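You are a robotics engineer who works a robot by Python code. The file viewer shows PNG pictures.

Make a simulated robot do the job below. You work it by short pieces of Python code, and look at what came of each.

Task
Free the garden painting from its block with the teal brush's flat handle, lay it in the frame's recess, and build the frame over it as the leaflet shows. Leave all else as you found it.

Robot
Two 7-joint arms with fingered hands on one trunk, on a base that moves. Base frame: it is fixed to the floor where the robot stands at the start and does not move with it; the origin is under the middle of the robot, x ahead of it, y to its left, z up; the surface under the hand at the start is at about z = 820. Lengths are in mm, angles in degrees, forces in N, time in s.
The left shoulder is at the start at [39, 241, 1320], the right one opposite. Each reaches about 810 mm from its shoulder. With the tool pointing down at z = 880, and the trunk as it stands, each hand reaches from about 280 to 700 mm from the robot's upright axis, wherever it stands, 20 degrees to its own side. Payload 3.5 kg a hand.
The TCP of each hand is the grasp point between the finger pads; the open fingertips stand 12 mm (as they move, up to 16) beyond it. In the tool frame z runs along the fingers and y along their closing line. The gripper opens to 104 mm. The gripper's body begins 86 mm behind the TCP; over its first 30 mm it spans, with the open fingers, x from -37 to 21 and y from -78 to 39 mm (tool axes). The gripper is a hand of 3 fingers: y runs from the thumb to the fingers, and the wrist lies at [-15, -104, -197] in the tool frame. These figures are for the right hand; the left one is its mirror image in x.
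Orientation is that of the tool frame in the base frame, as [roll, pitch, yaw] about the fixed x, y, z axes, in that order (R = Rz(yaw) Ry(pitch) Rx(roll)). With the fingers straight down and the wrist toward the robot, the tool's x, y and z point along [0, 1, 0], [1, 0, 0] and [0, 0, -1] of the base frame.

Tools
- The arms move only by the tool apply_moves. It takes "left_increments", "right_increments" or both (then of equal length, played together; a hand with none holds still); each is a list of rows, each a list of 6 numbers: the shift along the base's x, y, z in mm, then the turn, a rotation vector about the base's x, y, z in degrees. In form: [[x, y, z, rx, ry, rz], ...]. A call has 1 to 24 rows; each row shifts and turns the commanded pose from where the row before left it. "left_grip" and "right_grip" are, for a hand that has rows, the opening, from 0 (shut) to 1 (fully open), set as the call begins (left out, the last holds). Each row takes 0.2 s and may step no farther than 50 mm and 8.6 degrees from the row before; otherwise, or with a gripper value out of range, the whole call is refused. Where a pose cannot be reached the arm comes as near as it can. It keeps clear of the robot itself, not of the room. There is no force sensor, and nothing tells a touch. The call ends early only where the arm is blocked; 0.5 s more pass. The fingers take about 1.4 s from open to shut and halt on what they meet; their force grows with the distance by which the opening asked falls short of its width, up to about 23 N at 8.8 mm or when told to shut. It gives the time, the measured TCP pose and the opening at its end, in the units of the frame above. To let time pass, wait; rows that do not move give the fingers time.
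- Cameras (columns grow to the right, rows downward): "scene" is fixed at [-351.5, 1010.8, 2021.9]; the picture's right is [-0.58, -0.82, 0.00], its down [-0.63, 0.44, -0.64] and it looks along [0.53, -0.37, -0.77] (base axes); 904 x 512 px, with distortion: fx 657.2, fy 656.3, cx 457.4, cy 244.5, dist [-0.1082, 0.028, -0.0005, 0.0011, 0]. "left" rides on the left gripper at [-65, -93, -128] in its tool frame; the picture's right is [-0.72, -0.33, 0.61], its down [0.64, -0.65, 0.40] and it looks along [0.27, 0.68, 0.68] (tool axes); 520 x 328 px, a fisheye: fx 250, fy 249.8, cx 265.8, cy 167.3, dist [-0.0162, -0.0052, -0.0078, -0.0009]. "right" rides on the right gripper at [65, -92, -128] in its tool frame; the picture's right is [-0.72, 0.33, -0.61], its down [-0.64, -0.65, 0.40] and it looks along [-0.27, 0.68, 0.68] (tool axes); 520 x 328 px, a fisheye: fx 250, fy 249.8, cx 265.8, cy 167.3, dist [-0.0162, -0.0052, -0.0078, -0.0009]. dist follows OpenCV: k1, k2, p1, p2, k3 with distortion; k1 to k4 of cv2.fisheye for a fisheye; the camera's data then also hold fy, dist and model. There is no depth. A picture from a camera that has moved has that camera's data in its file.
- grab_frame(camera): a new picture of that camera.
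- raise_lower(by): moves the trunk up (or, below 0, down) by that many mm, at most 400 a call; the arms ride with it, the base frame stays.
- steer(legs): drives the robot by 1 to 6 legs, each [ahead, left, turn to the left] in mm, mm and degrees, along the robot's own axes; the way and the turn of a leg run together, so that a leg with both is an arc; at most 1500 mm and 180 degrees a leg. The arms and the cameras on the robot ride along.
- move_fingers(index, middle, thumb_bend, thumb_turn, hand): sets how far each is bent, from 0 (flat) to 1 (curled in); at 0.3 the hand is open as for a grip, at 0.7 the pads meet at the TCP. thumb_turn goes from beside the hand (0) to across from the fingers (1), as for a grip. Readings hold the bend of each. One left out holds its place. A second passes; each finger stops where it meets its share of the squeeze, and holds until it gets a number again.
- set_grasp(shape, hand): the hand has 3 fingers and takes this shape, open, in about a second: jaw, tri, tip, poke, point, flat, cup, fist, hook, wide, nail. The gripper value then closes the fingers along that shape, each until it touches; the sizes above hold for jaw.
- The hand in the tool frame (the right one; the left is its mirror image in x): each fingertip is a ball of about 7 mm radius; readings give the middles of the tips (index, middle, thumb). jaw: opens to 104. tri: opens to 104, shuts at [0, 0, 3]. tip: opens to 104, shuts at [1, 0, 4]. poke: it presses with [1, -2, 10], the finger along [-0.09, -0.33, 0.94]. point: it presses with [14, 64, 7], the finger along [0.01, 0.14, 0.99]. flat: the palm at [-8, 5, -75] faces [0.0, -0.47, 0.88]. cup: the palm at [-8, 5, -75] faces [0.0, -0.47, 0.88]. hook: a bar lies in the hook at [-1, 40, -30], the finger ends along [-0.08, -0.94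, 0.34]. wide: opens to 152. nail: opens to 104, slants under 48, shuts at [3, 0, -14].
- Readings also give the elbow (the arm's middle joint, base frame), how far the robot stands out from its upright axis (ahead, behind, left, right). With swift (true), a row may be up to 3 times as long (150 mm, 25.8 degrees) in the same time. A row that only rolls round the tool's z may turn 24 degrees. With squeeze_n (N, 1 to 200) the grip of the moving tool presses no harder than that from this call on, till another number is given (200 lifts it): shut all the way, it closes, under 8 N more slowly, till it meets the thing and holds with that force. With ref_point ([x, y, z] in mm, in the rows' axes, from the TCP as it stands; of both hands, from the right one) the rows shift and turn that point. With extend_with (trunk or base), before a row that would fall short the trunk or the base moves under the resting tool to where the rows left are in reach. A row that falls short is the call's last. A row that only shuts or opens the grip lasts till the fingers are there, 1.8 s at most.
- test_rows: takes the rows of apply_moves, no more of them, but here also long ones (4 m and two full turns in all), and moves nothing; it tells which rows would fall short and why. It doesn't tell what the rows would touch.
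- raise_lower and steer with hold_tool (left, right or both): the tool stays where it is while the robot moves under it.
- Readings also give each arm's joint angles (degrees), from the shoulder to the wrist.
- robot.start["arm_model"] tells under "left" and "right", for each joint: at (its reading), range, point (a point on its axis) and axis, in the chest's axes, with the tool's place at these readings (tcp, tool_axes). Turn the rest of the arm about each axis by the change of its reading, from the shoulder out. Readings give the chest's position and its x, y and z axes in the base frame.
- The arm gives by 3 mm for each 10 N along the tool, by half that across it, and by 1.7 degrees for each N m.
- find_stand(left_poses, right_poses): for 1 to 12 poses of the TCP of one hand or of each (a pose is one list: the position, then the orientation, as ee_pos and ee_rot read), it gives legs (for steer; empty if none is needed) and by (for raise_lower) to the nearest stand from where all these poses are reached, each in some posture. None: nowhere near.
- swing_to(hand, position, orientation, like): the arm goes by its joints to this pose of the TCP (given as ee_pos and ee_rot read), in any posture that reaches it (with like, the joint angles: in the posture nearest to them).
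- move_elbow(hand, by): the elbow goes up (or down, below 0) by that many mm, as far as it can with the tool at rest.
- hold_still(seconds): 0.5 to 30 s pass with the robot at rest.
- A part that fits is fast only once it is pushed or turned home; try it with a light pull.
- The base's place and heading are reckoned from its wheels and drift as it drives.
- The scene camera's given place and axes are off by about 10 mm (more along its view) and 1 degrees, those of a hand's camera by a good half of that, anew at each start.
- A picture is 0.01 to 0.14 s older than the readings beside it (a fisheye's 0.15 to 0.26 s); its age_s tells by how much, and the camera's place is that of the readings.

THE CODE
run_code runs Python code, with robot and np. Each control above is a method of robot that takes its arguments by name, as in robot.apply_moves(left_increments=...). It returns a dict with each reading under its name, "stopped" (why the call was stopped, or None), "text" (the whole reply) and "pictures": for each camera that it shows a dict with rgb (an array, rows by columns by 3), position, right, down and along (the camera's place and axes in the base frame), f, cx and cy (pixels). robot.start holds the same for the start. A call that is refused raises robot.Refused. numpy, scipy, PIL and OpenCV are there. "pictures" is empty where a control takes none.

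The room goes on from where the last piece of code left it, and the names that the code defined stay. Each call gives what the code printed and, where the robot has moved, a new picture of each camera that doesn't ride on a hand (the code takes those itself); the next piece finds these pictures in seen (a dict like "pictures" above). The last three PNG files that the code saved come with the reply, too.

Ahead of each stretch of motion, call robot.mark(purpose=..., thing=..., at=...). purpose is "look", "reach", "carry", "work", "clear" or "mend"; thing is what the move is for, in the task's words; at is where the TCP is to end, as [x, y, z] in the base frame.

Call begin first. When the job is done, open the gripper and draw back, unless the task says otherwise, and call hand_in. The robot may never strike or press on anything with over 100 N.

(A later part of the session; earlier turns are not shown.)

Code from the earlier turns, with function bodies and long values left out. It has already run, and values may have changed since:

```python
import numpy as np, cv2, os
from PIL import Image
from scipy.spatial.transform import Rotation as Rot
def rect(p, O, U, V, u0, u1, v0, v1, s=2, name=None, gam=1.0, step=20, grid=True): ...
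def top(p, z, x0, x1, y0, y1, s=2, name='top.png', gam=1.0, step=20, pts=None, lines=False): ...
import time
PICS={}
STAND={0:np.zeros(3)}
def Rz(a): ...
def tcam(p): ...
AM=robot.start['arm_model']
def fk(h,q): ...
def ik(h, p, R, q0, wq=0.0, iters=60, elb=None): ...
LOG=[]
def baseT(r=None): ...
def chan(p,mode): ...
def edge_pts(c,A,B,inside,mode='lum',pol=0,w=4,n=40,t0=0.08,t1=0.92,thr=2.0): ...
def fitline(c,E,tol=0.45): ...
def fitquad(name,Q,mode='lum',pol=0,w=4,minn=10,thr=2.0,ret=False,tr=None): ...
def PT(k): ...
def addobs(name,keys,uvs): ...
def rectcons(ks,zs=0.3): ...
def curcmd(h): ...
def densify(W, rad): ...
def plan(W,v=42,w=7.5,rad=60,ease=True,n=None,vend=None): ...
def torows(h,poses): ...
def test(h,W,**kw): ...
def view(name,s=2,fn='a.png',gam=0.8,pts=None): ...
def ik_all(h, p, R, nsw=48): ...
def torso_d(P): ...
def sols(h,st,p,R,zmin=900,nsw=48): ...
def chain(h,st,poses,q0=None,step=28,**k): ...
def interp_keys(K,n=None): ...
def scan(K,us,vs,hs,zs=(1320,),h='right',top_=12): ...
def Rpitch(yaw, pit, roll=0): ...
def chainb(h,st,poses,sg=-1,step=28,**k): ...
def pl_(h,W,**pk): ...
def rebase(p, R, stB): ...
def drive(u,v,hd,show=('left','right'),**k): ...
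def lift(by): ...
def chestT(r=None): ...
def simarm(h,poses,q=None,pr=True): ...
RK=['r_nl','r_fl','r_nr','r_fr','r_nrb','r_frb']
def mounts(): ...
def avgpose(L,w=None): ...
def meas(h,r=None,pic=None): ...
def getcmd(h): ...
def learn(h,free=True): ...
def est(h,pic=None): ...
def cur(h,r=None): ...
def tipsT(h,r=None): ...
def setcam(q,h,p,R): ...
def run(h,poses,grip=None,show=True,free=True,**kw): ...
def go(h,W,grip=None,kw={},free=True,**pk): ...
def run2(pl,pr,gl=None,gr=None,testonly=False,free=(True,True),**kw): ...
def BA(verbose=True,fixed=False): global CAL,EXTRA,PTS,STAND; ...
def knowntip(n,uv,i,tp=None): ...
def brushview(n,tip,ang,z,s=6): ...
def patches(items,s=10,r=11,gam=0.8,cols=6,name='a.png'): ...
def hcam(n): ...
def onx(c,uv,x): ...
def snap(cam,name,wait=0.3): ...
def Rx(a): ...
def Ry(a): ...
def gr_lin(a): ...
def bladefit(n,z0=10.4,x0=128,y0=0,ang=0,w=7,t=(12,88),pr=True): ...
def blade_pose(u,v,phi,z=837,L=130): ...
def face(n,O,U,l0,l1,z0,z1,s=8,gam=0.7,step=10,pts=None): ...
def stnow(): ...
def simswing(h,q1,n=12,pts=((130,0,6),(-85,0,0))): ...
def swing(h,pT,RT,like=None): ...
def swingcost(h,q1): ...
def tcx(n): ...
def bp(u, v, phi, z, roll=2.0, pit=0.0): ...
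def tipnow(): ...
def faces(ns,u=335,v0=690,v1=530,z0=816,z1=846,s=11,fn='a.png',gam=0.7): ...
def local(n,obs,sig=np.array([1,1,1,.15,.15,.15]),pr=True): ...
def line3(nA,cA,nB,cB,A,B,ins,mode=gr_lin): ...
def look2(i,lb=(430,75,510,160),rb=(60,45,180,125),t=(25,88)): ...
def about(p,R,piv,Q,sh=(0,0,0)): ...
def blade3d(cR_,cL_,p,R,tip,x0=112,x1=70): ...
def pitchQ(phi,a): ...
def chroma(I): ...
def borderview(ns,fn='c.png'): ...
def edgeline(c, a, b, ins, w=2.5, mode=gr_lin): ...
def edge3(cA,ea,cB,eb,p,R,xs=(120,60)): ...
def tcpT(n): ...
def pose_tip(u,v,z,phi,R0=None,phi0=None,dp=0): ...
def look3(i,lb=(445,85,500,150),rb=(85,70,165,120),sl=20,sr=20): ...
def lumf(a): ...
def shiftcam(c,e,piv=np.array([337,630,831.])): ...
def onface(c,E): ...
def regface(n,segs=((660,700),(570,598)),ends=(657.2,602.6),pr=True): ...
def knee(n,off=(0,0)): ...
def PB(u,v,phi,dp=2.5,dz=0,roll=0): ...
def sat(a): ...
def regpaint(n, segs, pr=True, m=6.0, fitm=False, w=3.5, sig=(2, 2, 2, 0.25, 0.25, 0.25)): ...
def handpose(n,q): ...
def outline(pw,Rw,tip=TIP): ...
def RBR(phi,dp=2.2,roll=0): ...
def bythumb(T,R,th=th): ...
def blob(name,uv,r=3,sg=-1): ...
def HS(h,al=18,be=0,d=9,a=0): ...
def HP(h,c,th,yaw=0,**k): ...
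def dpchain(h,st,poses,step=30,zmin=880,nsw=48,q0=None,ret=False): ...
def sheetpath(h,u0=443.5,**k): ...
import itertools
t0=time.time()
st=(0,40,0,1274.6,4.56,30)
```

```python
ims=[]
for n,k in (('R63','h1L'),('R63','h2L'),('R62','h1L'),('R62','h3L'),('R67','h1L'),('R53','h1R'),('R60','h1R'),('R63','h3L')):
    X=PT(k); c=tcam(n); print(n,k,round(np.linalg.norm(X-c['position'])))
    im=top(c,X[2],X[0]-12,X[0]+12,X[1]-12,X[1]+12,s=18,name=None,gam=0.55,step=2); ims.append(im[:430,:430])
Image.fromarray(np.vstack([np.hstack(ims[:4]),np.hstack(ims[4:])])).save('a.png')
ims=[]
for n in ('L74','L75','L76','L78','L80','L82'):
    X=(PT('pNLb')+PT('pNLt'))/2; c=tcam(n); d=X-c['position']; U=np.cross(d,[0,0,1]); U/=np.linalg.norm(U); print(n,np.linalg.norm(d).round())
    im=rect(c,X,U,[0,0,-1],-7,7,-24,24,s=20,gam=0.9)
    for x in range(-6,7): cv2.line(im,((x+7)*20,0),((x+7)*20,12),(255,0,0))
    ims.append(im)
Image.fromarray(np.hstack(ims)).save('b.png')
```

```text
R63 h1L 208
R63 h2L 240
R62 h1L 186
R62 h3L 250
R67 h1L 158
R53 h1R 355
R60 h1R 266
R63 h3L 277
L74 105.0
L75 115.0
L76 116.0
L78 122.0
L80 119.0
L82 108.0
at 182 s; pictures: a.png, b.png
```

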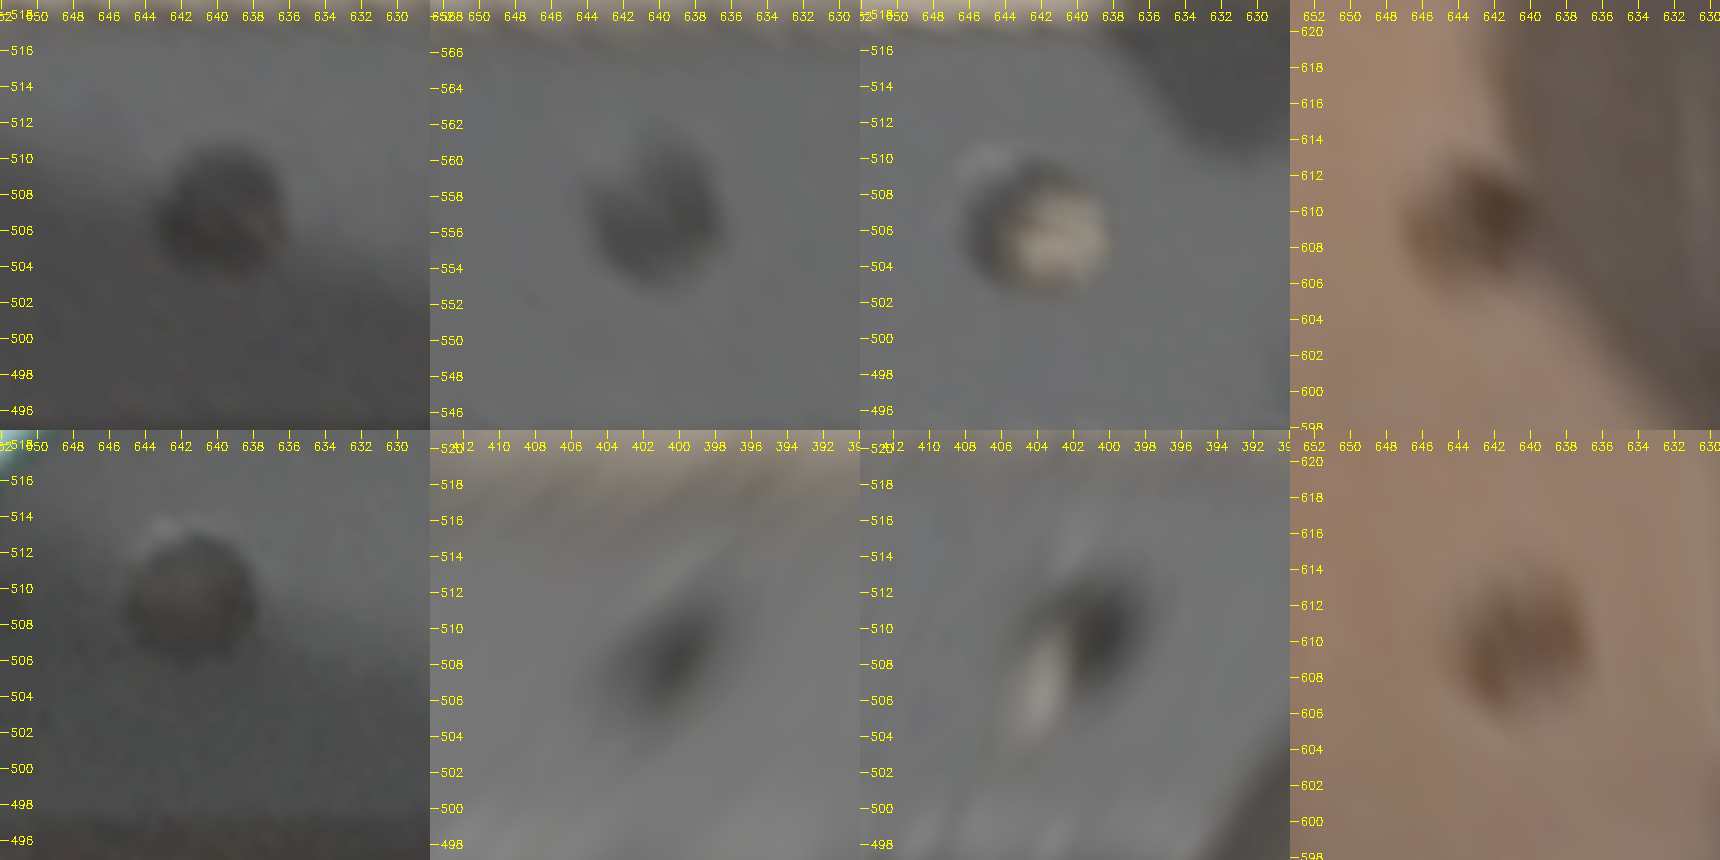

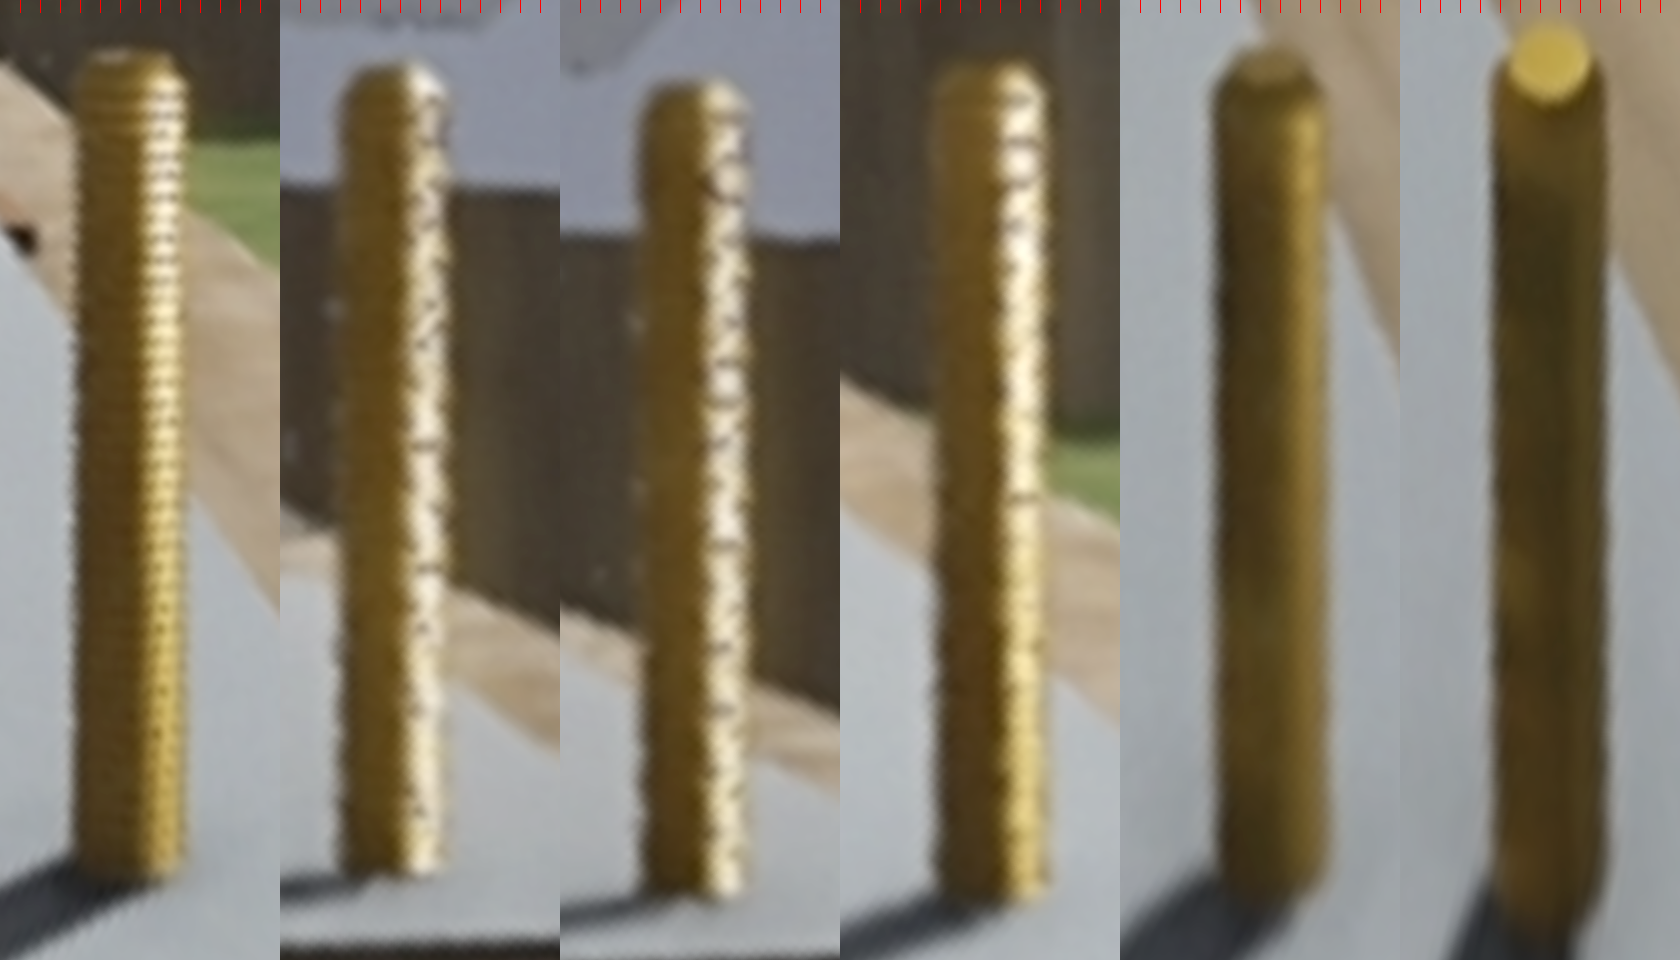

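```python
def show(h,st,p,R,sg=-1,zmin=860,step=2):
    Q,E=sols(h,st,p,R,zmin=zmin); k=(Q[:,5]*sg>0)&(Q[:,1]<100); Q=Q[k];E=E[k]; o=np.argsort(E[:,2])
    print(h,np.round(p))
    for i in o[::step]: print('    ',Q[i].round().astype(int).tolist(),E[i].round().astype(int).tolist())
st=(0,40,0,1274.6,4.56,30)
for h in('left','right'):
    sp=sheetpath(h)
    for i in (1,2,5,9): show(h,st,*sp[i],step=3)
```

```text
left [444. -51. 940.]
     [9, 8, -47, 87, -114, -13, -149] [90, 299, 973]
     [21, 16, -66, 87, -89, -29, -158] [146, 337, 992]
     [37, 19, -88, 87, -76, -45, -155] [207, 352, 1024]
     [52, 17, -110, 87, -65, -60, -148] [262, 342, 1066]
     [65, 9, -130, 87, -52, -74, -139] [304, 308, 1110]
left [ 440.  -51. 1005.]
     [9, 10, -48, 102, -57, -15, 155] [95, 313, 975]
     [54, 22, -103, 102, -57, -58, -162] [265, 367, 1079]
     [70, 15, -123, 102, -48, -72, -150] [314, 337, 1136]
     [83, 4, -140, 102, -38, -85, -136] [341, 284, 1190]
left [380. 126. 995.]
     [-13, -1, 1, 136, 38, -71, 75] [-15, 277, 977]
     [-12, 19, -10, 136, 36, -58, 94] [-3, 375, 990]
     [-5, 39, -23, 136, 29, -46, 117] [35, 460, 1029]
     [12, 55, -46, 136, 13, -38, 147] [93, 517, 1088]
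     [76, 60, -119, 136, -21, -41, -156] [208, 530, 1205]
left [438. 345. 850.]
     [25, 15, 25, 71, 37, -110, 70] [176, 368, 1012]
     [21, 27, 7, 71, 57, -100, 79] [155, 419, 1025]
     [22, 39, -12, 71, 76, -88, 85] [148, 466, 1055]
     [26, 47, -27, 71, 88, -79, 86] [152, 492, 1082]
     [62, -8, 94, 71, -49, -105, 21] [304, 267, 1109]
     [39, 56, -56, 71, 106, -66, 84] [169, 519, 1129]
     [74, -5, 115, 71, -68, -93, 14] [330, 281, 1157]
     [62, 60, -95, 71, 128, -54, 77] [199, 526, 1176]
     [85, 2, 134, 71, -86, -80, 11] [343, 313, 1202]
     [83, 55, -131, 71, 155, -45, 63] [235, 514, 1218]
right [ 444. -303.  940.]
     [10, 7, 46, 75, 94, -82, -8] [96, -260, 979]
     [17, 2, 58, 75, 82, -91, -8] [127, -235, 982]
     [1, 18, 29, 75, 113, -68, -11] [60, -306, 989]
     [29, -3, 76, 75, 64, -105, -12] [179, -211, 999]
     [-4, 30, 13, 75, 134, -56, -20] [41, -357, 1014]
     [5, 59, -37, 75, -159, -49, -60] [74, -451, 1104]
     [29, 67, -77, 75, -132, -57, -75] [116, -466, 1143]
     [60, 64, -124, 75, -111, -69, -83] [167, -462, 1174]
right [ 440. -303. 1005.]
     [10, 5, 49, 90, 90, -84, 6] [97, -247, 977]
     [3, 12, 39, 90, 100, -73, 5] [64, -282, 982]
     [23, -4, 65, 90, 74, -100, 4] [156, -208, 989]
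     [-6, 25, 25, 90, 118, -57, -1] [28, -340, 1005]
     [-10, 35, 16, 90, 134, -49, -9] [16, -379, 1031]
     [-3, 70, -29, 90, -150, -42, -63] [58, -479, 1153]
     [46, 78, -93, 90, -124, -54, -79] [109, -489, 1203]
right [ 380. -126.  995.]
     [-9, -6, 22, 133, 51, -85, 61] [7, -180, 974]
     [-15, 13, 12, 133, 56, -68, 74] [-19, -274, 987]
     [-17, 33, 2, 133, 56, -51, 88] [-17, -365, 1028]
     [-16, 53, -9, 133, 49, -33, 107] [12, -437, 1088]
     [0, 71, -34, 133, 21, -21, 146] [64, -481, 1160]
     [96, 73, -142, 133, -39, -26, -139] [156, -484, 1254]
right [438.  93. 850.]
     [20, -8, -17, 82, 31, -87, 110] [158, -152, 994]
     [27, 5, -35, 82, 46, -78, 122] [185, -210, 1002]
     [37, 15, -54, 82, 59, -66, 132] [222, -257, 1030]
     [50, 21, -76, 82, 72, -52, 140] [263, -283, 1074]
     [65, 22, -99, 82, 86, -37, 144] [301, -286, 1127]
     [79, 17, -121, 82, 105, -22, 141] [331, -264, 1181]
     [90, 7, -141, 82, 158, -10, 103] [349, -222, 1228]
at 182 s; pictures: none, as the robot has not moved
```

```python
def fam(h,st,p,R,zmin=900):
    Q,E=sols(h,st,p,R,zmin=zmin,nsw=36)
    if not len(Q): return -9,0
    lo,hi=np.array(AM[h]['range']).T
    k=(Q[:,5]<0)&(Q[:,4]>-10)&(Q[:,1]<90)&(np.abs(Q[:,2])<100)&(Q[:,6]>-60)
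    if not k.any(): return -5,0
    q=Q[k]; m=np.minimum(np.minimum(q-lo,hi-q).min(1),-q[:,5]); return int(m.max()),int((m>8).sum())
res=[]
for u,v,hd in itertools.product((-80,-50,-20,10,40),(-60,-30,0,30,60),(-10,0,10,20)):
    st=(u,v,hd,1274.6,4.56,30); out=[]
    for h in('left','right'):
        kw=dict(al=18 if h=='right' else 14,a=-10)
        P=[HP(h,(443.5,-177,940),92,**kw),HP(h,(521,-177,940),92,**{**kw,'d':-25}),HP(h,(400,-150,1005),85,**kw),HP(h,(400,20,985),45,**kw),HP(h,(437.5,219.4,850),0,**kw)]
        out+=[fam(h,st,*x) for x in P]
    res.append((min(o[0] for o in out),u,v,hd,out))
res.sort(key=lambda x:-x[0])
for x in res[:12]: print(x)
```

```text
(20, -50, -30, 0, [(20, 3), (25, 4), (24, 4), (27, 11), (21, 16), (39, 13), (42, 13), (39, 8), (21, 8), (28, 8)])
(17, -50, 0, 0, [(17, 2), (23, 4), (19, 3), (26, 11), (38, 16), (40, 12), (32, 13), (42, 9), (21, 10), (33, 9)])
(16, -20, -60, 0, [(24, 3), (26, 4), (27, 4), (24, 12), (27, 16), (38, 8), (41, 13), (31, 7), (16, 8), (26, 8)])
(16, -20, -30, -10, [(18, 2), (24, 4), (22, 3), (16, 10), (40, 10), (40, 10), (37, 14), (40, 8), (24, 9), (17, 6)])
(16, -20, -30, 0, [(17, 2), (23, 3), (20, 3), (22, 11), (39, 11), (38, 12), (41, 13), (34, 8), (16, 9), (30, 8)])
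(15, -20, 0, 0, [(15, 2), (21, 3), (19, 3), (20, 11), (43, 11), (40, 11), (44, 13), (38, 8), (16, 9), (34, 9)])
(15, 10, -60, -10, [(21, 3), (26, 4), (18, 3), (15, 11), (39, 10), (40, 6), (38, 14), (33, 7), (19, 8), (15, 5)])
(14, -20, 0, -10, [(16, 2), (21, 3), (20, 3), (14, 10), (43, 10), (41, 13), (25, 14), (43, 9), (24, 9), (22, 7)])
(12, 10, -30, -10, [(18, 2), (24, 3), (19, 3), (12, 10), (41, 10), (41, 8), (40, 14), (36, 8), (18, 8), (21, 7)])
(11, 10, -60, 0, [(24, 3), (27, 4), (23, 4), (19, 11), (38, 10), (37, 6), (40, 13), (27, 6), (11, 8), (26, 8)])
(11, 40, -60, -10, [(21, 3), (26, 4), (15, 3), (11, 9), (40, 10), (41, 6), (39, 11), (29, 7), (13, 7), (19, 6)])
(10, -20, -60, -10, [(22, 3), (27, 4), (22, 4), (19, 11), (38, 11), (38, 7), (36, 14), (38, 8), (24, 8), (10, 4)])
at 182 s; pictures: none, as the robot has not moved
```

```python
for L in LOG:
    if L['time']<78: print(L['time'],L['robot x, y, heading'],round(L['chest position'][2]),np.round(L['right_ee_pos']),np.round(L['right_ee_rot']),np.round(L['right_joint angles']).astype(int).tolist(),round(L['right_elbow'][2]))
print({k:v.round(2) for k,v in STAND.items()})
for n in ('R2','R9','R22','R26','R28'): print(n,PICS[n]['stand'],tcpT(n)[0].round(1))
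for k in RK: print(k,PT(k).round(1))
```

```text
3.1 [132.1, 6.1, 56.5] 1321 [ 344.  404. 1160.] [180.   0. 146.] [76, 2, -66, 102, 36, -112, 76] 1246
6.9 [132.2, 6.2, 56.5] 1319 [771.  85. 970.] [ 180.    0. -159.] [43, 75, -55, 72, 121, -59, -77] 1251
8.3 [132.2, 6.2, 56.5] 1319 [749. 110. 865.] [ 180.    0. -159.] [36, 62, -55, 61, 119, -52, -84] 1194
9.6 [132.2, 6.2, 56.5] 1319 [749. 110. 835.] [ 180.    0. -159.] [36, 57, -54, 53, 119, -52, -89] 1174
11.3 [132.2, 6.2, 56.5] 1319 [749. 110. 836.] [ 180.    0. -159.] [36, 57, -54, 54, 119, -52, -89] 1174
14.8 [132.2, 6.2, 56.5] 1320 [ 530.  269. 1110.] [-180.    0.  146.] [59, 46, -53, 129, 42, -98, 63] 1207
18.7 [162.6, -14.2, 70.4] 1320 [ 489.  343. 1110.] [-180.    0.  160.] [59, 46, -53, 129, 42, -98, 63] 1211
19.9 [162.7, -14.3, 70.4] 1276 [ 489.  342. 1066.] [-180.    0.  160.] [49, 38, -39, 131, 36, -107, 54] 1112
25.7 [162.7, -14.3, 70.4] 1276 [ 489.  342. 1064.] [-180.    0.  160.] [71, 50, -66, 131, 46, -93, 71] 1201
28.8 [162.7, -14.3, 70.4] 1272 [799.  77. 946.] [ 180.   -0. -124.] [67, 91, -91, 70, 139, -75, -113] 1262
30.3 [162.7, -14.3, 70.4] 1275 [818. 108. 863.] [ 180.   -0. -125.] [60, 73, -97, 44, 150, -74, -126] 1204
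31.7 [162.7, -14.2, 70.4] 1275 [815. 114. 833.] [ 180.    0. -125.] [50, 67, -84, 37, 146, -75, -128] 1178
32.4 [162.7, -14.3, 70.4] 1275 [815. 116. 832.] [ 180.    0. -125.] [50, 67, -84, 37, 146, -75, -127] 1177
33.9 [162.7, -14.3, 70.4] 1275 [816. 113. 849.] [ 180.    0. -125.] [52, 71, -84, 42, 145, -74, -125] 1190
35.0 [162.7, -14.2, 70.4] 1275 [816. 108. 847.] [-180.    0. -123.] [52, 70, -84, 40, 144, -76, -127] 1186
36.3 [162.7, -14.3, 70.4] 1276 [816. 108. 832.] [ 180.    0. -123.] [50, 66, -83, 33, 145, -78, -130] 1172
36.8 [162.7, -14.2, 70.4] 1274 [816. 106. 832.] [-180.    0. -123.] [50, 67, -83, 35, 144, -78, -130] 1174
37.5 [162.7, -14.3, 70.4] 1274 [816. 105. 832.] [-180.    0. -123.] [50, 67, -83, 35, 144, -78, -130] 1174
38.6 [162.7, -14.3, 70.4] 1274 [817. 109. 842.] [-180.    0. -123.] [50, 69, -83, 38, 144, -77, -128] 1182
40.6 [162.7, -14.3, 70.4] 1274 [817. 109. 842.] [-180.    0. -123.] [50, 69, -83, 38, 144, -77, -128] 1182
43.2 [162.7, -14.3, 70.4] 1274 [751. 117. 844.] [-180.    0. -159.] [40, 89, -84, 86, 158, -29, -100] 1251
44.3 [162.7, -14.3, 70.4] 1274 [750. 116. 842.] [-180.   -0. -159.] [40, 89, -84, 86, 158, -29, -100] 1251
45.3 [162.7, -14.3, 70.4] 1274 [750. 114. 839.] [ 178.   -0. -158.] [39, 89, -85, 84, 165, -30, -108] 1246
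46.4 [162.7, -14.3, 70.4] 1274 [751. 114. 839.] [ 178.    0. -158.] [39, 89, -85, 84, 164, -30, -108] 1246
47.1 [162.7, -14.3, 70.4] 1274 [751. 115. 845.] [ 178.    0. -158.] [39, 90, -85, 85, 164, -30, -106] 1249
47.8 [162.7, -14.3, 70.4] 1274 [751. 116. 845.] [ 178.    0. -158.] [39, 90, -85, 85, 164, -30, -106] 1250
48.5 [162.7, -14.3, 70.4] 1274 [751. 116. 845.] [ 178.    0. -158.] [39, 90, -85, 85, 164, -30, -106] 1246
55.4 [162.7, -14.3, 70.4] 1274 [ 494.  343. 1061.] [-180.   -0.  161.] [-53, 134, 49, 130, 56, -60, 95] 1381
59.7 [-367.8, 471.5, 33.8] 1274 [ 109.  567. 1060.] [-180.   -0.  124.] [-53, 134, 49, 130, 56, -60, 95] 1378
62.9 [-368.0, 471.7, 33.8] 1275 [140. 412. 980.] [180.   0. 119.] [27, 82, -42, 136, 36, -64, 68] 1227
65.5 [-368.0, 471.7, 33.8] 1275 [ 17. 554. 849.] [178.  -0.  66.] [12, 8, -45, 110, -31, -115, 90] 975
66.6 [-368.0, 471.7, 33.8] 1275 [ 20. 570. 840.] [178.   0.  66.] [13, 5, -45, 105, -31, -114, 90] 978
67.8 [-367.9, 471.7, 33.8] 1275 [ 22. 579. 841.] [178.   0.  66.] [15, 4, -45, 103, -31, -113, 90] 980
68.6 [-368.0, 471.7, 33.8] 1275 [ 26. 587. 841.] [178.   0.  66.] [16, 3, -44, 101, -31, -113, 90] 978
70.3 [-368.0, 471.7, 33.8] 1275 [ 24. 585. 838.] [178.   1.  66.] [15, 3, -44, 101, -31, -112, 90] 979
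72.0 [-368.0, 471.7, 33.8] 1275 [ 27. 586. 838.] [178.   1.  66.] [15, 3, -44, 101, -31, -112, 90] 979
73.7 [-368.0, 471.7, 33.8] 1275 [ 30. 586. 841.] [178.   1.  66.] [16, 3, -44, 101, -31, -112, 89] 979
75.9 [-368.0, 471.7, 33.8] 1275 [ 80. 567. 848.] [178.   0.  91.] [16, 18, -42, 110, -17, -96, 72] 991
77.2 [-368.0, 471.7, 33.8] 1275 [ 54. 564. 847.] [178.  -0.  79.] [14, 13, -43, 110, -24, -105, 81] 981
{0: array([0., 0., 0.]), 1: array([ 1.56,  4.03, -1.81]), 2: array([ 2.07,  6.2 , -2.38]), 3: array([12.54, 13.25, -1.19]), 4: array([17.25, 12.69, -0.78])}
R2 1 [ 773.4 -179.6  970.1]
R9 2 [ 825.6 -174.7  862.8]
R22 2 [ 764.4 -145.4  838.9]
R26 2 [ 765.3 -144.3  845.2]
R28 3 [ 318.7  500.7 1060.4]
r_nl [ 684.3 -145.6  830.9]
r_fl [ 693.2 -145.8  830.4]
r_nr [ 683.4 -187.7  830.2]
r_fr [ 692.7 -188.1  829.8]
r_nrb [ 684.6 -188.1  820.9]
r_frb [ 694.  -188.5  820.8]
at 182 s; pictures: none, as the robot has not moved
```

```python
def rel(stA,stB,p,R=None):
    # pose p at stand stA -> the same pose relative to the robot, standing at stB
    Q=Rz(stB[2]-stA[2]); q=Q@(np.array(p,float)-[stA[0],stA[1],0])+[stB[0],stB[1],0]
    return q if R is None else (q,Q@R)
SB=(115,-40,30); SS=(-20,-25,0); b=tuple(baseT())
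Rrest=RBR(180,-0.5)
print(Rrest.round(2))
def rollx(R,a): return R@Rx(a)
for a in (0,-30):
    hv=(np.array([715,-205,1088.]),rollx(RBR(172,2),a))
    print(a,hv[1][:,2].round(2))
    WR=[rel(SB,b,*hv)]
    W2=[rel(SB,b,np.array([740,-185,940.]),Rrest),rel(SB,b,np.array([744,-167,842.]),Rrest)]
    P=pl_('right',WR+W2,rad=1)
    cp,cR=chestT(); o=simarm('right',P,pr=False)
    for (p,R),(q,e,pts) in list(zip(P,o))[::2]+[(P[-1],o[-1])]: print(rel(b,SB,p).round(0),q.round(0),round(e,1),'elb',rel(b,SB,pts[3]).round(0),'wr',rel(b,SB,pts[5]).round(0))
    print(WR[0][0])
```

```text
[[-1.    0.   -0.05]
 [ 0.    1.    0.03]
 [ 0.05  0.03 -1.  ]]
0 [ 0.    0.03 -1.  ]
[ 719. -147. 1001.] [ 72.  79. -78.  96. 107. -46. -36.] 0.0 elb [ 491. -437. 1247.] wr [ 700. -257. 1195.]
[ 716. -193. 1071.] [ 77.  85. -73.  93. 117. -62. -49.] 0.0 elb [ 474. -454. 1265.] wr [ 712. -305. 1264.]
[ 725. -197. 1026.] [ 74.  80. -75.  85. 121. -62. -62.] 0.0 elb [ 490. -439. 1252.] wr [ 735. -309. 1220.]
[ 739. -186.  945.] [ 67.  70. -78.  70. 126. -61. -76.] 0.1 elb [ 516. -403. 1218.] wr [ 762. -297. 1137.]
[ 743. -171.  863.] [ 59.  60. -79.  57. 130. -57. -86.] 0.1 elb [ 529. -364. 1177.] wr [ 767. -282. 1055.]
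[ 744. -167.  842.] [ 58.  57. -78.  52. 131. -56. -89.] 0.0 elb [ 531. -351. 1164.] wr [ 768. -278. 1035.]
[ 485.58088384   53.61182277 1088.        ]
-30 [ 0.07  0.52 -0.85]
[ 720. -143.  996.] [ 70.  80. -78.  97. 111. -41. -39.] 0.0 elb [ 488. -440. 1245.] wr [ 696. -264. 1182.]
[ 717. -175. 1044.] [ 65.  89. -74.  93. 144. -44. -72.] 0.1 elb [ 458. -467. 1262.] wr [ 697. -338. 1196.]
[ 716. -204. 1083.] [ 110.   92. -119.   85.  163.  -57.  -92.] 0.2 elb [ 445. -476. 1264.] wr [ 705. -396. 1199.]
[ 728. -195. 1013.] [ 106.   81. -123.   79.  157.  -54.  -91.] 0.0 elb [ 489. -441. 1271.] wr [ 735. -352. 1172.]
[ 739. -185.  943.] [ 100.   67. -128.   70.  152.  -52.  -89.] 0.0 elb [ 533. -387. 1268.] wr [ 763. -299. 1135.]
[ 743. -171.  862.] [  83.   57. -123.   56.  163.  -49. -100.] 0.1 elb [ 551. -345. 1221.] wr [ 767. -282. 1055.]
[ 744. -167.  842.] [  77.   55. -119.   52.  163.  -50. -102.] 0.0 elb [ 551. -334. 1203.] wr [ 768. -278. 1035.]
[ 485.58088384   53.61182277 1088.        ]
at 182 s; pictures: none, as the robot has not moved
```

```python
p,R=curcmd('left')
pL,RL=HP('left',(443.5,-177,940),92,al=14,a=-10); 
pre=rel(SS,b,np.array([420,65,985.]),RL); print(pre[0])
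WL=[(p+np.array([0,3,40]),R),(np.array([450,420,960.]),Rot.from_rotvec(Rot.from_matrix(pre[1]@R.T).as_rotvec()*0.45).as_matrix()@R),pre]
PL=[(p+np.array([-0.3,2.2,0]),R),(p+np.array([-0.3,2.2,1]),R)]+plan([(p+np.array([-0.3,2.2,1]),R)]+WL,rad=30)
o=simarm('left',PL)
hv=(np.array([715,-205,1082.]),RBR(172,2))
PR=[curcmd('right')]*2+pl_('right',[rel(SB,b,*hv)],v=14,w=3)
print(len(PL),len(PR))
run2(PL,PR,testonly=True)
```

```text
[484.57080025 586.5128652  985.        ]
[433. 273. 849.] q [ 60.  -7. -96.  56. 113. -25. -63.] e 0.0 elb [ 338.  670. 1104.] wr [453. 437. 999.]
[433. 273. 850.] q [ 60.  -7. -96.  56. 113. -24. -62.] e 0.0 elb [ 338.  670. 1105.] wr [ 453.  437. 1000.]
[433. 273. 871.] q [ 64.  -5. -99.  61. 111. -23. -56.] e 0.0 elb [ 350.  679. 1120.] wr [ 453.  438. 1021.]
[435. 285. 894.] q [ 67.  -1. -99.  68. 111. -20. -50.] e 0.0 elb [ 361.  702. 1131.] wr [ 455.  456. 1038.]
[437. 303. 904.] q [ 65.   5. -96.  73. 114. -18. -50.] e 0.0 elb [ 357.  732. 1121.] wr [ 455.  485. 1033.]
[439. 324. 913.] q [ 62.  10. -93.  78. 116. -17. -50.] e 0.0 elb [ 349.  762. 1110.] wr [ 454.  515. 1028.]
[441. 344. 923.] q [ 58.  16. -88.  82. 119. -17. -51.] e 0.0 elb [ 336.  788. 1098.] wr [ 450.  544. 1023.]
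[444. 365. 933.] q [ 54.  20. -84.  86. 123. -16. -52.] e 0.0 elb [ 320.  812. 1085.] wr [ 446.  572. 1018.]
[446. 385. 943.] q [ 49.  24. -79.  90. 126. -16. -52.] e 0.0 elb [ 301.  833. 1074.] wr [ 439.  597. 1013.]
[449. 406. 953.] q [ 44.  28. -74.  93. 129. -16. -53.] e 0.0 elb [ 281.  851. 1064.] wr [ 431.  622. 1008.]
[452. 426. 960.] q [ 39.  30. -68.  95. 133. -16. -54.] e 0.0 elb [ 258.  864. 1053.] wr [ 423.  644. 1002.]
[455. 444. 964.] q [ 33.  32. -62.  96. 137. -17. -55.] e 0.0 elb [ 236.  872. 1043.] wr [414. 662. 993.]
[459. 463. 966.] q [ 28.  33. -56.  97. 141. -17. -55.] e 0.0 elb [ 213.  878. 1034.] wr [404. 679. 984.]
[463. 482. 969.] q [ 22.  33. -51.  98. 144. -17. -55.] e 0.0 elb [ 192.  882. 1027.] wr [393. 695. 977.]
[467. 501. 972.] q [ 17.  34. -46. 100. 148. -16. -54.] e 0.0 elb [ 172.  885. 1022.] wr [383. 709. 971.]
[471. 520. 975.] q [ 13.  34. -42. 101. 151. -16. -53.] e 0.0 elb [ 153.  887. 1018.] wr [372. 721. 966.]
[475. 539. 978.] q [  9.  34. -37. 103. 154. -14. -52.] e 0.0 elb [ 135.  889. 1015.] wr [361. 731. 963.]
[479. 558. 981.] q [  5.  34. -34. 104. 157. -12. -50.] e 0.0 elb [ 119.  889. 1014.] wr [350. 740. 963.]
[483. 577. 984.] q [  1.  34. -30. 106. 160. -10. -48.] e 0.0 elb [ 103.  889. 1013.] wr [340. 748. 964.]
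[485. 587. 985.] q [ -1.  33. -28. 107. 162.  -9. -47.] e 0.0 elb [  96.  889. 1013.] wr [335. 752. 965.]
20 12
20 every row is in reach
left fingertips at the last pose, as now bent (base frame): [[253.0, 714.0, 992.0], [254.0, 713.0, 975.0], [223.0, 693.0, 985.0]]
right fingertips at the last pose, as now bent (base frame): [[417.0, 221.0, 1079.0], [435.0, 217.0, 1079.0], [413.0, 189.0, 1079.0]]
at 182 s; pictures: scene
```

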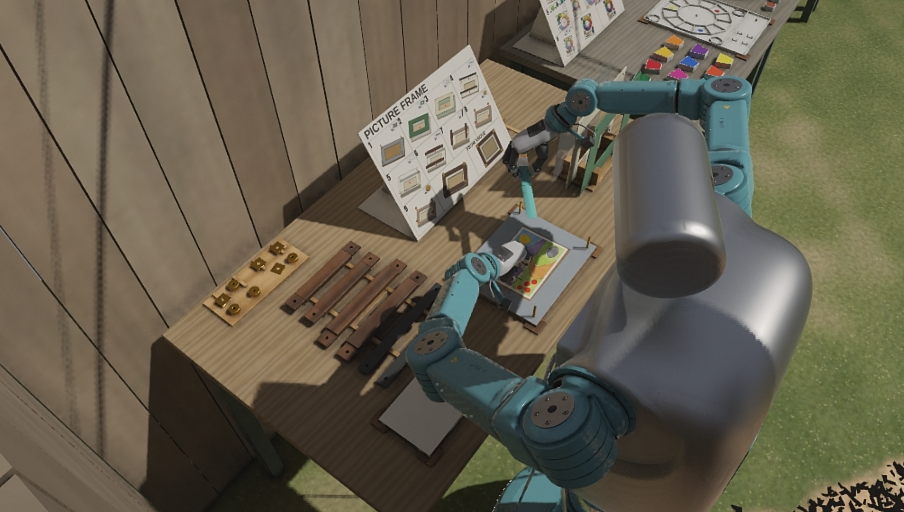

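```python
def carrypath(h,u0=443.5,al0=0,al1=18,a=-8):
    W=[((u0,-177,940),92,0),((u0-3,-177,1003),92,0),((u0-50,-150,1008),82,0.1),((392,-80,1000),66,0.25),((390,0,990),48,0.45),((392,80,975),30,0.65),((405,160,945),12,0.9),((437.5,219.4,895),0,1),((437.5,219.4,850),0,1)]
    return [HP(h,c,th,al=al0+(al1-al0)*f,a=a) for c,th,f in W]
def simst(h,st,W,q,start,step=2,pr=True,**pk):
    # emulate stand st with the present robot pose
    b=tuple(baseT()); P=plan([start]+[rel(st,b,*w) for w in W],**pk); o=simarm(h,P,q=q,pr=False)
    if pr:
        for i in list(range(0,len(P),step))+[len(P)-1]:
            q_,e,pts=o[i]; print('  ',rel(b,st,P[i][0]).round(0),q_.round(0).astype(int).tolist(),round(e,1),'elb',rel(b,st,pts[3]).round(0),'wr',rel(b,st,pts[5]).round(0))
    return o[-1][0],P[-1]
for SS in ((-20,-30,0),(-20,-70,0)):
    print(SS)
    pre=HP('left',(443.5,-177,985),92,al=0,a=-8,d=-80)
    q,s=simst('left',SS,[pre],None,(p+np.array([0,3,40]),R),step=50)
    q,s=simst('left',SS,[HP('left',(443.5,-177,940),92,al=0,a=-8,d=-25)]+carrypath('left'),q,s,rad=25)
```

```text
(-20, -30, 0)
   [ 369. -243.  892.] [67, -2, -98, 67, 112, -22, -51] 0.1 elb [ 295.  173. 1128.] wr [ 392.  -73. 1036.]
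   [444.  38. 977.] [18, 38, -44, 93, 163, -21, -39] 0.0 elb [ 113.  380. 1035.] wr [340. 235. 958.]
   [444.  22. 964.] [18, 34, -44, 90, 162, -21, -40] 0.0 elb [ 115.  365. 1026.] wr [340. 219. 945.]
   [444. -48. 938.] [19, 23, -46, 83, 159, -19, -45] 0.0 elb [ 124.  308. 1001.] wr [340. 149. 919.]
   [416. -37. 998.] [21, 35, -52, 105, 162, -2, -36] 0.0 elb [ 121.  363. 1027.] wr [308. 158. 989.]
   [390.  18. 996.] [22, 50, -57, 117, 163, 7, -18] 0.1 elb [ 110.  427. 1076.] wr [ 275.  208. 1017.]
   [387.  81. 989.] [36, 65, -73, 120, 163, 7, 4] 0.0 elb [ 119.  473. 1150.] wr [ 273.  266. 1043.]
   [385. 145. 981.] [72, 75, -109, 119, 163, -1, 24] 0.2 elb [ 125.  495. 1225.] wr [ 282.  324. 1068.]
   [386. 209. 969.] [108, 75, -146, 112, 156, -14, 46] 0.0 elb [ 130.  497. 1273.] wr [ 303.  381. 1086.]
   [395. 272. 948.] [110, 73, -146, 98, 148, -33, 62] 0.2 elb [ 140.  494. 1278.] wr [ 341.  434. 1092.]
   [422. 332. 906.] [96, 60, -142, 71, 160, -52, 57] 0.2 elb [ 197.  464. 1256.] wr [ 400.  488. 1064.]
   [430. 345. 850.] [79, 53, -131, 51, 163, -59, 52] 0.0 elb [ 220.  437. 1201.] wr [ 414.  501. 1010.]
   [430. 345. 850.] [79, 53, -131, 51, 163, -59, 52] 0.0 elb [ 220.  437. 1201.] wr [ 414.  501. 1010.]
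(-20, -70, 0)
   [ 369. -282.  892.] [67, -1, -98, 67, 112, -21, -51] 0.1 elb [ 295.  134. 1128.] wr [ 392. -112. 1036.]
   [444.  38. 977.] [17, 42, -40, 92, 163, -26, -37] 0.0 elb [ 103.  357. 1045.] wr [340. 235. 958.]
   [444.  22. 964.] [17, 38, -41, 90, 162, -26, -38] 0.0 elb [ 105.  343. 1035.] wr [340. 219. 945.]
   [444. -48. 938.] [18, 27, -44, 84, 159, -23, -43] 0.0 elb [ 116.  292. 1009.] wr [340. 149. 919.]
   [416. -37. 998.] [18, 40, -48, 106, 161, -6, -33] 0.0 elb [ 108.  347. 1039.] wr [308. 158. 989.]
   [390.  18. 996.] [17, 55, -51, 116, 163, 0, -16] 0.1 elb [  91.  406. 1091.] wr [ 275.  208. 1017.]
   [387.  81. 989.] [27, 70, -62, 118, 163, -1, 4] 0.2 elb [  94.  445. 1161.] wr [ 273.  266. 1042.]
   [385. 145. 981.] [61, 80, -97, 116, 157, -9, 28] 0.1 elb [  98.  463. 1226.] wr [ 282.  324. 1067.]
   [386. 209. 969.] [82, 83, -114, 107, 141, -26, 55] 0.1 elb [  91.  467. 1248.] wr [ 303.  380. 1086.]
   [395. 272. 948.] [85, 79, -115, 92, 138, -44, 65] 0.1 elb [ 111.  462. 1248.] wr [ 341.  434. 1092.]
   [422. 332. 906.] [80, 65, -116, 61, 146, -63, 60] 0.0 elb [ 177.  432. 1223.] wr [ 400.  488. 1064.]
   [430. 345. 850.] [68, 52, -114, 36, 154, -70, 50] 0.1 elb [ 213.  390. 1171.] wr [ 414.  501. 1010.]
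   [430. 345. 850.] [68, 52, -114, 36, 154, -70, 50] 0.1 elb [ 213.  390. 1171.] wr [ 414.  501. 1010.]
at 182 s; pictures: none, as the robot has not moved
```

```python
def pickpath(h,u0=443.5,al0=8,al1=18,a=-8,be=0,vc=-177):
    W=[((u0,-177,940),92,0),((u0-3,-177,1003),92,0),((u0-50,-177,1008),82,0.1),((392,vc,1000),60,0.3),((385,vc,985),35,0.6),((385,vc,960),12,0.9),((385,vc,945),0,1)]
    return [HP(h,c,th,al=al0+(al1-al0)*f,a=a,be=be) for c,th,f in W]
for SP,SQ in (((-20,-177,0),(-20,190,0)),((-60,-177,0),(-20,190,0))):
    print(SP)
    pre=HP('left',(443.5,-177,985),92,al=8,a=-8,d=-80)
    q,s=simst('left',SP,[pre],None,(p+np.array([0,3,40]),R),step=50)
    q,s=simst('left',SP,[HP('left',(443.5,-177,940),92,al=8,a=-8,d=-25)]+pickpath('left'),q,s,rad=25)
    q,s=simst('left',SQ,[HP('left',(437.5,219.4,895),0,a=-8),HP('left',(437.5,219.4,850),0,a=-8)],q,s,rad=25)
```

```text
(-20, -177, 0)
   [ 369. -386.  892.] [67, -1, -99, 68, 112, -21, -51] 0.1 elb [ 296.   31. 1129.] wr [ 390. -216. 1036.]
   [444.  38. 977.] [4, 46, -22, 90, 163, -33, -35] 0.1 elb [  57.  273. 1056.] wr [313. 219. 957.]
   [444.  23. 964.] [5, 43, -24, 89, 162, -33, -36] 0.0 elb [  59.  262. 1046.] wr [313. 204. 945.]
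   [444. -46. 935.] [7, 34, -28, 87, 158, -28, -41] 0.0 elb [  67.  221. 1016.] wr [313. 135. 916.]
   [421. -51. 997.] [4, 45, -30, 107, 160, -12, -32] 0.0 elb [  53.  267. 1049.] wr [288. 129. 987.]
   [391. -51. 997.] [5, 57, -38, 119, 163, 2, -19] 0.1 elb [  55.  307. 1094.] wr [ 256.  126. 1021.]
   [387. -51. 992.] [30, 67, -67, 124, 163, 12, 2] 0.0 elb [ 103.  332. 1152.] wr [ 259.  123. 1050.]
   [383. -51. 986.] [80, 67, -119, 127, 163, 17, 26] 0.1 elb [ 164.  332. 1225.] wr [ 268.  119. 1077.]
   [379. -51. 977.] [106, 57, -146, 126, 163, 15, 49] 2.3 elb [ 212.  307. 1284.] wr [ 287.  115. 1094.]
   [377. -51. 964.] [105, 53, -146, 118, 163, 1, 61] 20.6 elb [ 230.  293. 1286.] wr [ 319.  121. 1084.]
   [377. -51. 949.] [110, 47, -146, 114, 125, -15, 115] 0.1 elb [ 249.  272. 1307.] wr [ 352.  105. 1107.]
   [377. -51. 945.] [108, 47, -143, 112, 127, -20, 114] 0.0 elb [ 250.  272. 1300.] wr [ 362.  104. 1105.]
   [390. 324. 932.] [103, 48, -139, 107, 129, -23, 110] 0.0 elb [ 250.  640. 1284.] wr [ 375.  479. 1092.]
   [429. 345. 870.] [86, 45, -127, 88, 136, -30, 95] 0.1 elb [ 256.  628. 1223.] wr [ 414.  501. 1030.]
   [429. 345. 850.] [82, 44, -126, 84, 137, -30, 92] 0.0 elb [ 257.  622. 1208.] wr [ 414.  501. 1010.]
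(-60, -177, 0)
   [ 330. -386.  892.] [67, -1, -98, 68, 112, -21, -51] 0.1 elb [ 255.   30. 1128.] wr [ 352. -216. 1036.]
   [444.  38. 977.] [14, 44, -28, 82, 163, -35, -33] 0.1 elb [  55.  264. 1055.] wr [313. 219. 957.]
   [444.  23. 964.] [14, 42, -29, 80, 162, -35, -35] 0.0 elb [  57.  253. 1046.] wr [313. 204. 945.]
   [444. -46. 935.] [15, 32, -32, 78, 159, -30, -40] 0.0 elb [  65.  211. 1019.] wr [313. 135. 916.]
   [421. -51. 997.] [13, 44, -35, 100, 160, -14, -30] 0.1 elb [  49.  260. 1050.] wr [288. 129. 987.]
   [391. -51. 997.] [17, 56, -47, 113, 163, 1, -15] 0.1 elb [  51.  302. 1096.] wr [ 256.  126. 1021.]
   [387. -51. 992.] [44, 64, -77, 117, 163, 10, 7] 0.0 elb [  96.  324. 1158.] wr [ 259.  123. 1050.]
   [383. -51. 986.] [85, 62, -121, 119, 163, 13, 31] 0.0 elb [ 149.  319. 1232.] wr [ 268.  118. 1077.]
   [379. -51. 977.] [106, 52, -144, 118, 163, 9, 54] 0.0 elb [ 191.  291. 1291.] wr [ 287.  114. 1097.]
   [377. -51. 964.] [108, 47, -146, 111, 163, -4, 66] 12.1 elb [ 209.  273. 1299.] wr [ 320.  117. 1095.]
   [377. -51. 949.] [109, 41, -146, 105, 147, -19, 96] 0.2 elb [ 227.  251. 1311.] wr [ 352.  105. 1107.]
   [377. -51. 945.] [108, 41, -145, 102, 148, -23, 97] 0.0 elb [ 230.  247. 1307.] wr [ 362.  104. 1105.]
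   [421. 325. 931.] [105, 41, -143, 99, 148, -24, 95] 0.0 elb [ 270.  617. 1294.] wr [ 406.  480. 1091.]
   [429. 345. 867.] [91, 42, -137, 87, 150, -27, 85] 0.0 elb [ 269.  615. 1238.] wr [ 414.  501. 1028.]
   [429. 345. 850.] [87, 41, -135, 84, 150, -27, 83] 0.0 elb [ 270.  611. 1223.] wr [ 414.  501. 1010.]
at 182 s; pictures: none, as the robot has not moved
```

```python
def swiv(h,q):
    pts=fk(h,q)[2]; S,E,Wp=pts[1],pts[3],pts[5]; a=(Wp-S)/np.linalg.norm(Wp-S); dn=np.array([0,0,-1.]); dn-=a*(dn@a); dn/=np.linalg.norm(dn); o=np.cross(a,dn); 
    e=E-S; sg=1 if h=='left' else -1
    return np.degrees(np.arctan2(sg*e@o,e@dn))
from scipy.spatial.transform import Slerp
def replay(h,q0,q1,ikf=ik):
    p0,R0=fk(h,q0)[:2]; p1,R1=fk(h,q1)[:2]; n=int(max(np.linalg.norm(p1-p0)/15,np.degrees(Rot.from_matrix(R1@R0.T).magnitude())/3))+1
    sl=Slerp([0,1],Rot.from_matrix([R0,R1])); q=np.array(q0,float)
    for t in np.linspace(0,1,n+1)[1:]: q,e=ikf(h,p0+(p1-p0)*t,sl(t).as_matrix(),q)
    return q
for h in('left','right'):
    for A_,B_ in zip(LOG[:-1],LOG[1:]):
        q0=np.array(A_[h+'_joint angles']);q1=np.array(B_[h+'_joint angles'])
        if np.abs(q1-q0).max()<4: continue
        q=replay(h,q0,q1); print(h[0],B_['time'],round(B_['time']-A_['time'],1),'sw',round(swiv(h,q0)),'->',round(swiv(h,q1)),'pred',round(swiv(h,q)),q1.round().astype(int).tolist())
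```

```text
l 14.8 3.5 sw 59 -> 37 pred 38 [18, 26, -23, 89, 109, -33, -80]
l 19.9 1.2 sw 37 -> 21 pred 37 [14, 16, -9, 91, 94, -44, -75]
l 65.5 2.6 sw 21 -> 1 pred -6 [13, -2, -11, 74, 102, -17, -104]
l 101.0 2.5 sw 1 -> 7 pred 8 [20, 3, -8, 68, 104, -22, -101]
l 147.3 5.2 sw 7 -> 38 pred 38 [-28, 10, 24, 106, 122, -36, -106]
l 152.0 4.7 sw 38 -> 52 pred 49 [17, 38, -10, 56, 124, -102, -112]
l 162.4 1.9 sw 52 -> 42 pred 43 [24, 27, -16, 49, 119, -106, -117]
l 168.3 4.0 sw 42 -> 37 pred 36 [14, 27, -8, 69, 136, -99, -101]
l 171.6 3.3 sw 37 -> 19 pred -1 [30, -8, -44, 47, 136, -63, -129]
l 173.5 1.9 sw 19 -> 44 pred 25 [37, -4, -66, 42, 152, -52, -129]
l 176.1 1.3 sw 47 -> 48 pred 48 [43, -11, -68, 27, 149, -61, -129]
l 177.1 1.0 sw 48 -> 53 pred 54 [43, -3, -73, 46, 144, -46, -118]
l 178.4 1.3 sw 53 -> 77 pred 78 [58, 1, -96, 64, 133, -21, -84]
l 180.0 1.6 sw 77 -> 92 pred 97 [68, 1, -108, 70, 122, -15, -61]
l 181.9 1.9 sw 92 -> 77 pred 85 [60, -7, -96, 56, 113, -25, -63]
r 6.9 3.8 sw 64 -> 93 pred 92 [43, 75, -55, 72, 121, -59, -77]
r 8.3 1.4 sw 93 -> 92 pred 93 [36, 62, -55, 61, 119, -52, -84]
r 9.6 1.3 sw 92 -> 90 pred 91 [36, 57, -54, 53, 119, -52, -89]
r 14.8 3.5 sw 90 -> 65 pred 69 [59, 46, -53, 129, 42, -98, 63]
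r 19.9 1.2 sw 65 -> 52 pred 65 [49, 38, -39, 131, 36, -107, 54]
r 25.7 5.8 sw 52 -> 75 pred 52 [71, 50, -66, 131, 46, -93, 71]
r 28.8 3.1 sw 75 -> 111 pred 111 [67, 91, -91, 70, 139, -75, -113]
r 30.3 1.5 sw 111 -> 121 pred 120 [60, 73, -97, 44, 150, -74, -126]
r 31.7 1.4 sw 121 -> 116 pred 124 [50, 67, -84, 37, 146, -75, -128]
r 33.9 1.5 sw 116 -> 115 pred 116 [52, 71, -84, 42, 145, -74, -125]
r 36.3 1.3 sw 115 -> 116 pred 116 [50, 66, -83, 33, 145, -78, -130]
r 43.2 2.6 sw 115 -> 126 pred 126 [40, 89, -84, 86, 158, -29, -100]
r 45.3 1.0 sw 126 -> 128 pred 127 [39, 89, -85, 84, 165, -30, -108]
r 55.4 6.9 sw 128 -> 118 pred 68 [-53, 134, 49, 130, 56, -60, 95]
r 62.9 3.2 sw 118 -> 91 pred 106 [27, 82, -42, 136, 36, -64, 68]
r 65.5 2.6 sw 91 -> 16 pred 14 [12, 8, -45, 110, -31, -115, 90]
r 66.6 1.1 sw 16 -> 16 pred 15 [13, 5, -45, 105, -31, -114, 90]
r 75.9 2.2 sw 15 -> 29 pred 29 [16, 18, -42, 110, -17, -96, 72]
r 77.2 1.3 sw 29 -> 23 pred 23 [14, 13, -43, 110, -24, -105, 81]
r 79.3 2.1 sw 23 -> 20 pred 20 [18, 6, -46, 103, -26, -106, 82]
r 80.7 1.4 sw 20 -> 19 pred 20 [20, 4, -45, 98, -26, -104, 82]
r 82.2 1.5 sw 19 -> 17 pred 16 [22, -1, -47, 93, -28, -105, 88]
r 84.5 2.3 sw 17 -> 15 pred 16 [12, 6, -44, 106, -32, -111, 91]
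r 94.6 2.1 sw 15 -> 14 pred 14 [20, -2, -44, 93, -31, -111, 90]
r 96.6 2.0 sw 14 -> 24 pred 13 [29, -2, -53, 87, -21, -114, 100]
r 98.5 1.9 sw 24 -> 34 pred 23 [36, -3, -62, 80, -10, -115, 109]
r 101.0 2.5 sw 34 -> 52 pred 34 [50, -4, -73, 66, 10, -110, 122]
r 104.7 3.7 sw 52 -> 67 pred 64 [44, 33, -79, 110, 12, -108, 120]
r 107.4 2.7 sw 67 -> 76 pred 79 [60, 13, -96, 94, 37, -115, 152]
r 109.9 2.5 sw 76 -> 78 pred 79 [59, 22, -95, 103, 36, -112, 151]
r 115.1 5.2 sw 78 -> 98 pred 98 [70, 45, -106, 107, 26, -79, 118]
r 117.4 2.3 sw 98 -> 98 pred 99 [71, 43, -104, 99, 29, -74, 113]
r 124.1 6.7 sw 98 -> 103 pred 106 [75, 26, -103, 42, 98, -27, -12]
r 130.4 4.8 sw 106 -> 94 pred 103 [63, 47, -96, 101, 17, -72, 105]
r 133.4 3.0 sw 94 -> 86 pred 87 [63, 37, -89, 91, 29, -85, 114]
r 140.7 7.3 sw 86 -> 87 pred 86 [71, 10, -88, 23, 92, -33, -21]
r 142.1 1.4 sw 87 -> 101 pred 97 [75, 25, -102, 51, 80, -26, 7]
r 147.3 5.2 sw 101 -> 88 pred 88 [69, 13, -102, 88, 30, -50, 58]
r 152.0 4.7 sw 88 -> 79 pred 87 [65, -5, -94, 63, 37, -49, 45]
r 156.2 2.1 sw 79 -> 73 pred 78 [61, -1, -92, 71, 26, -48, 47]
r 160.5 2.8 sw 73 -> 76 pred 77 [64, 3, -90, 71, 47, -43, 33]
r 168.3 4.0 sw 76 -> 93 pred 94 [71, 78, -80, 97, 103, -42, -31]
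at 182 s; pictures: none, as the robot has not moved
```

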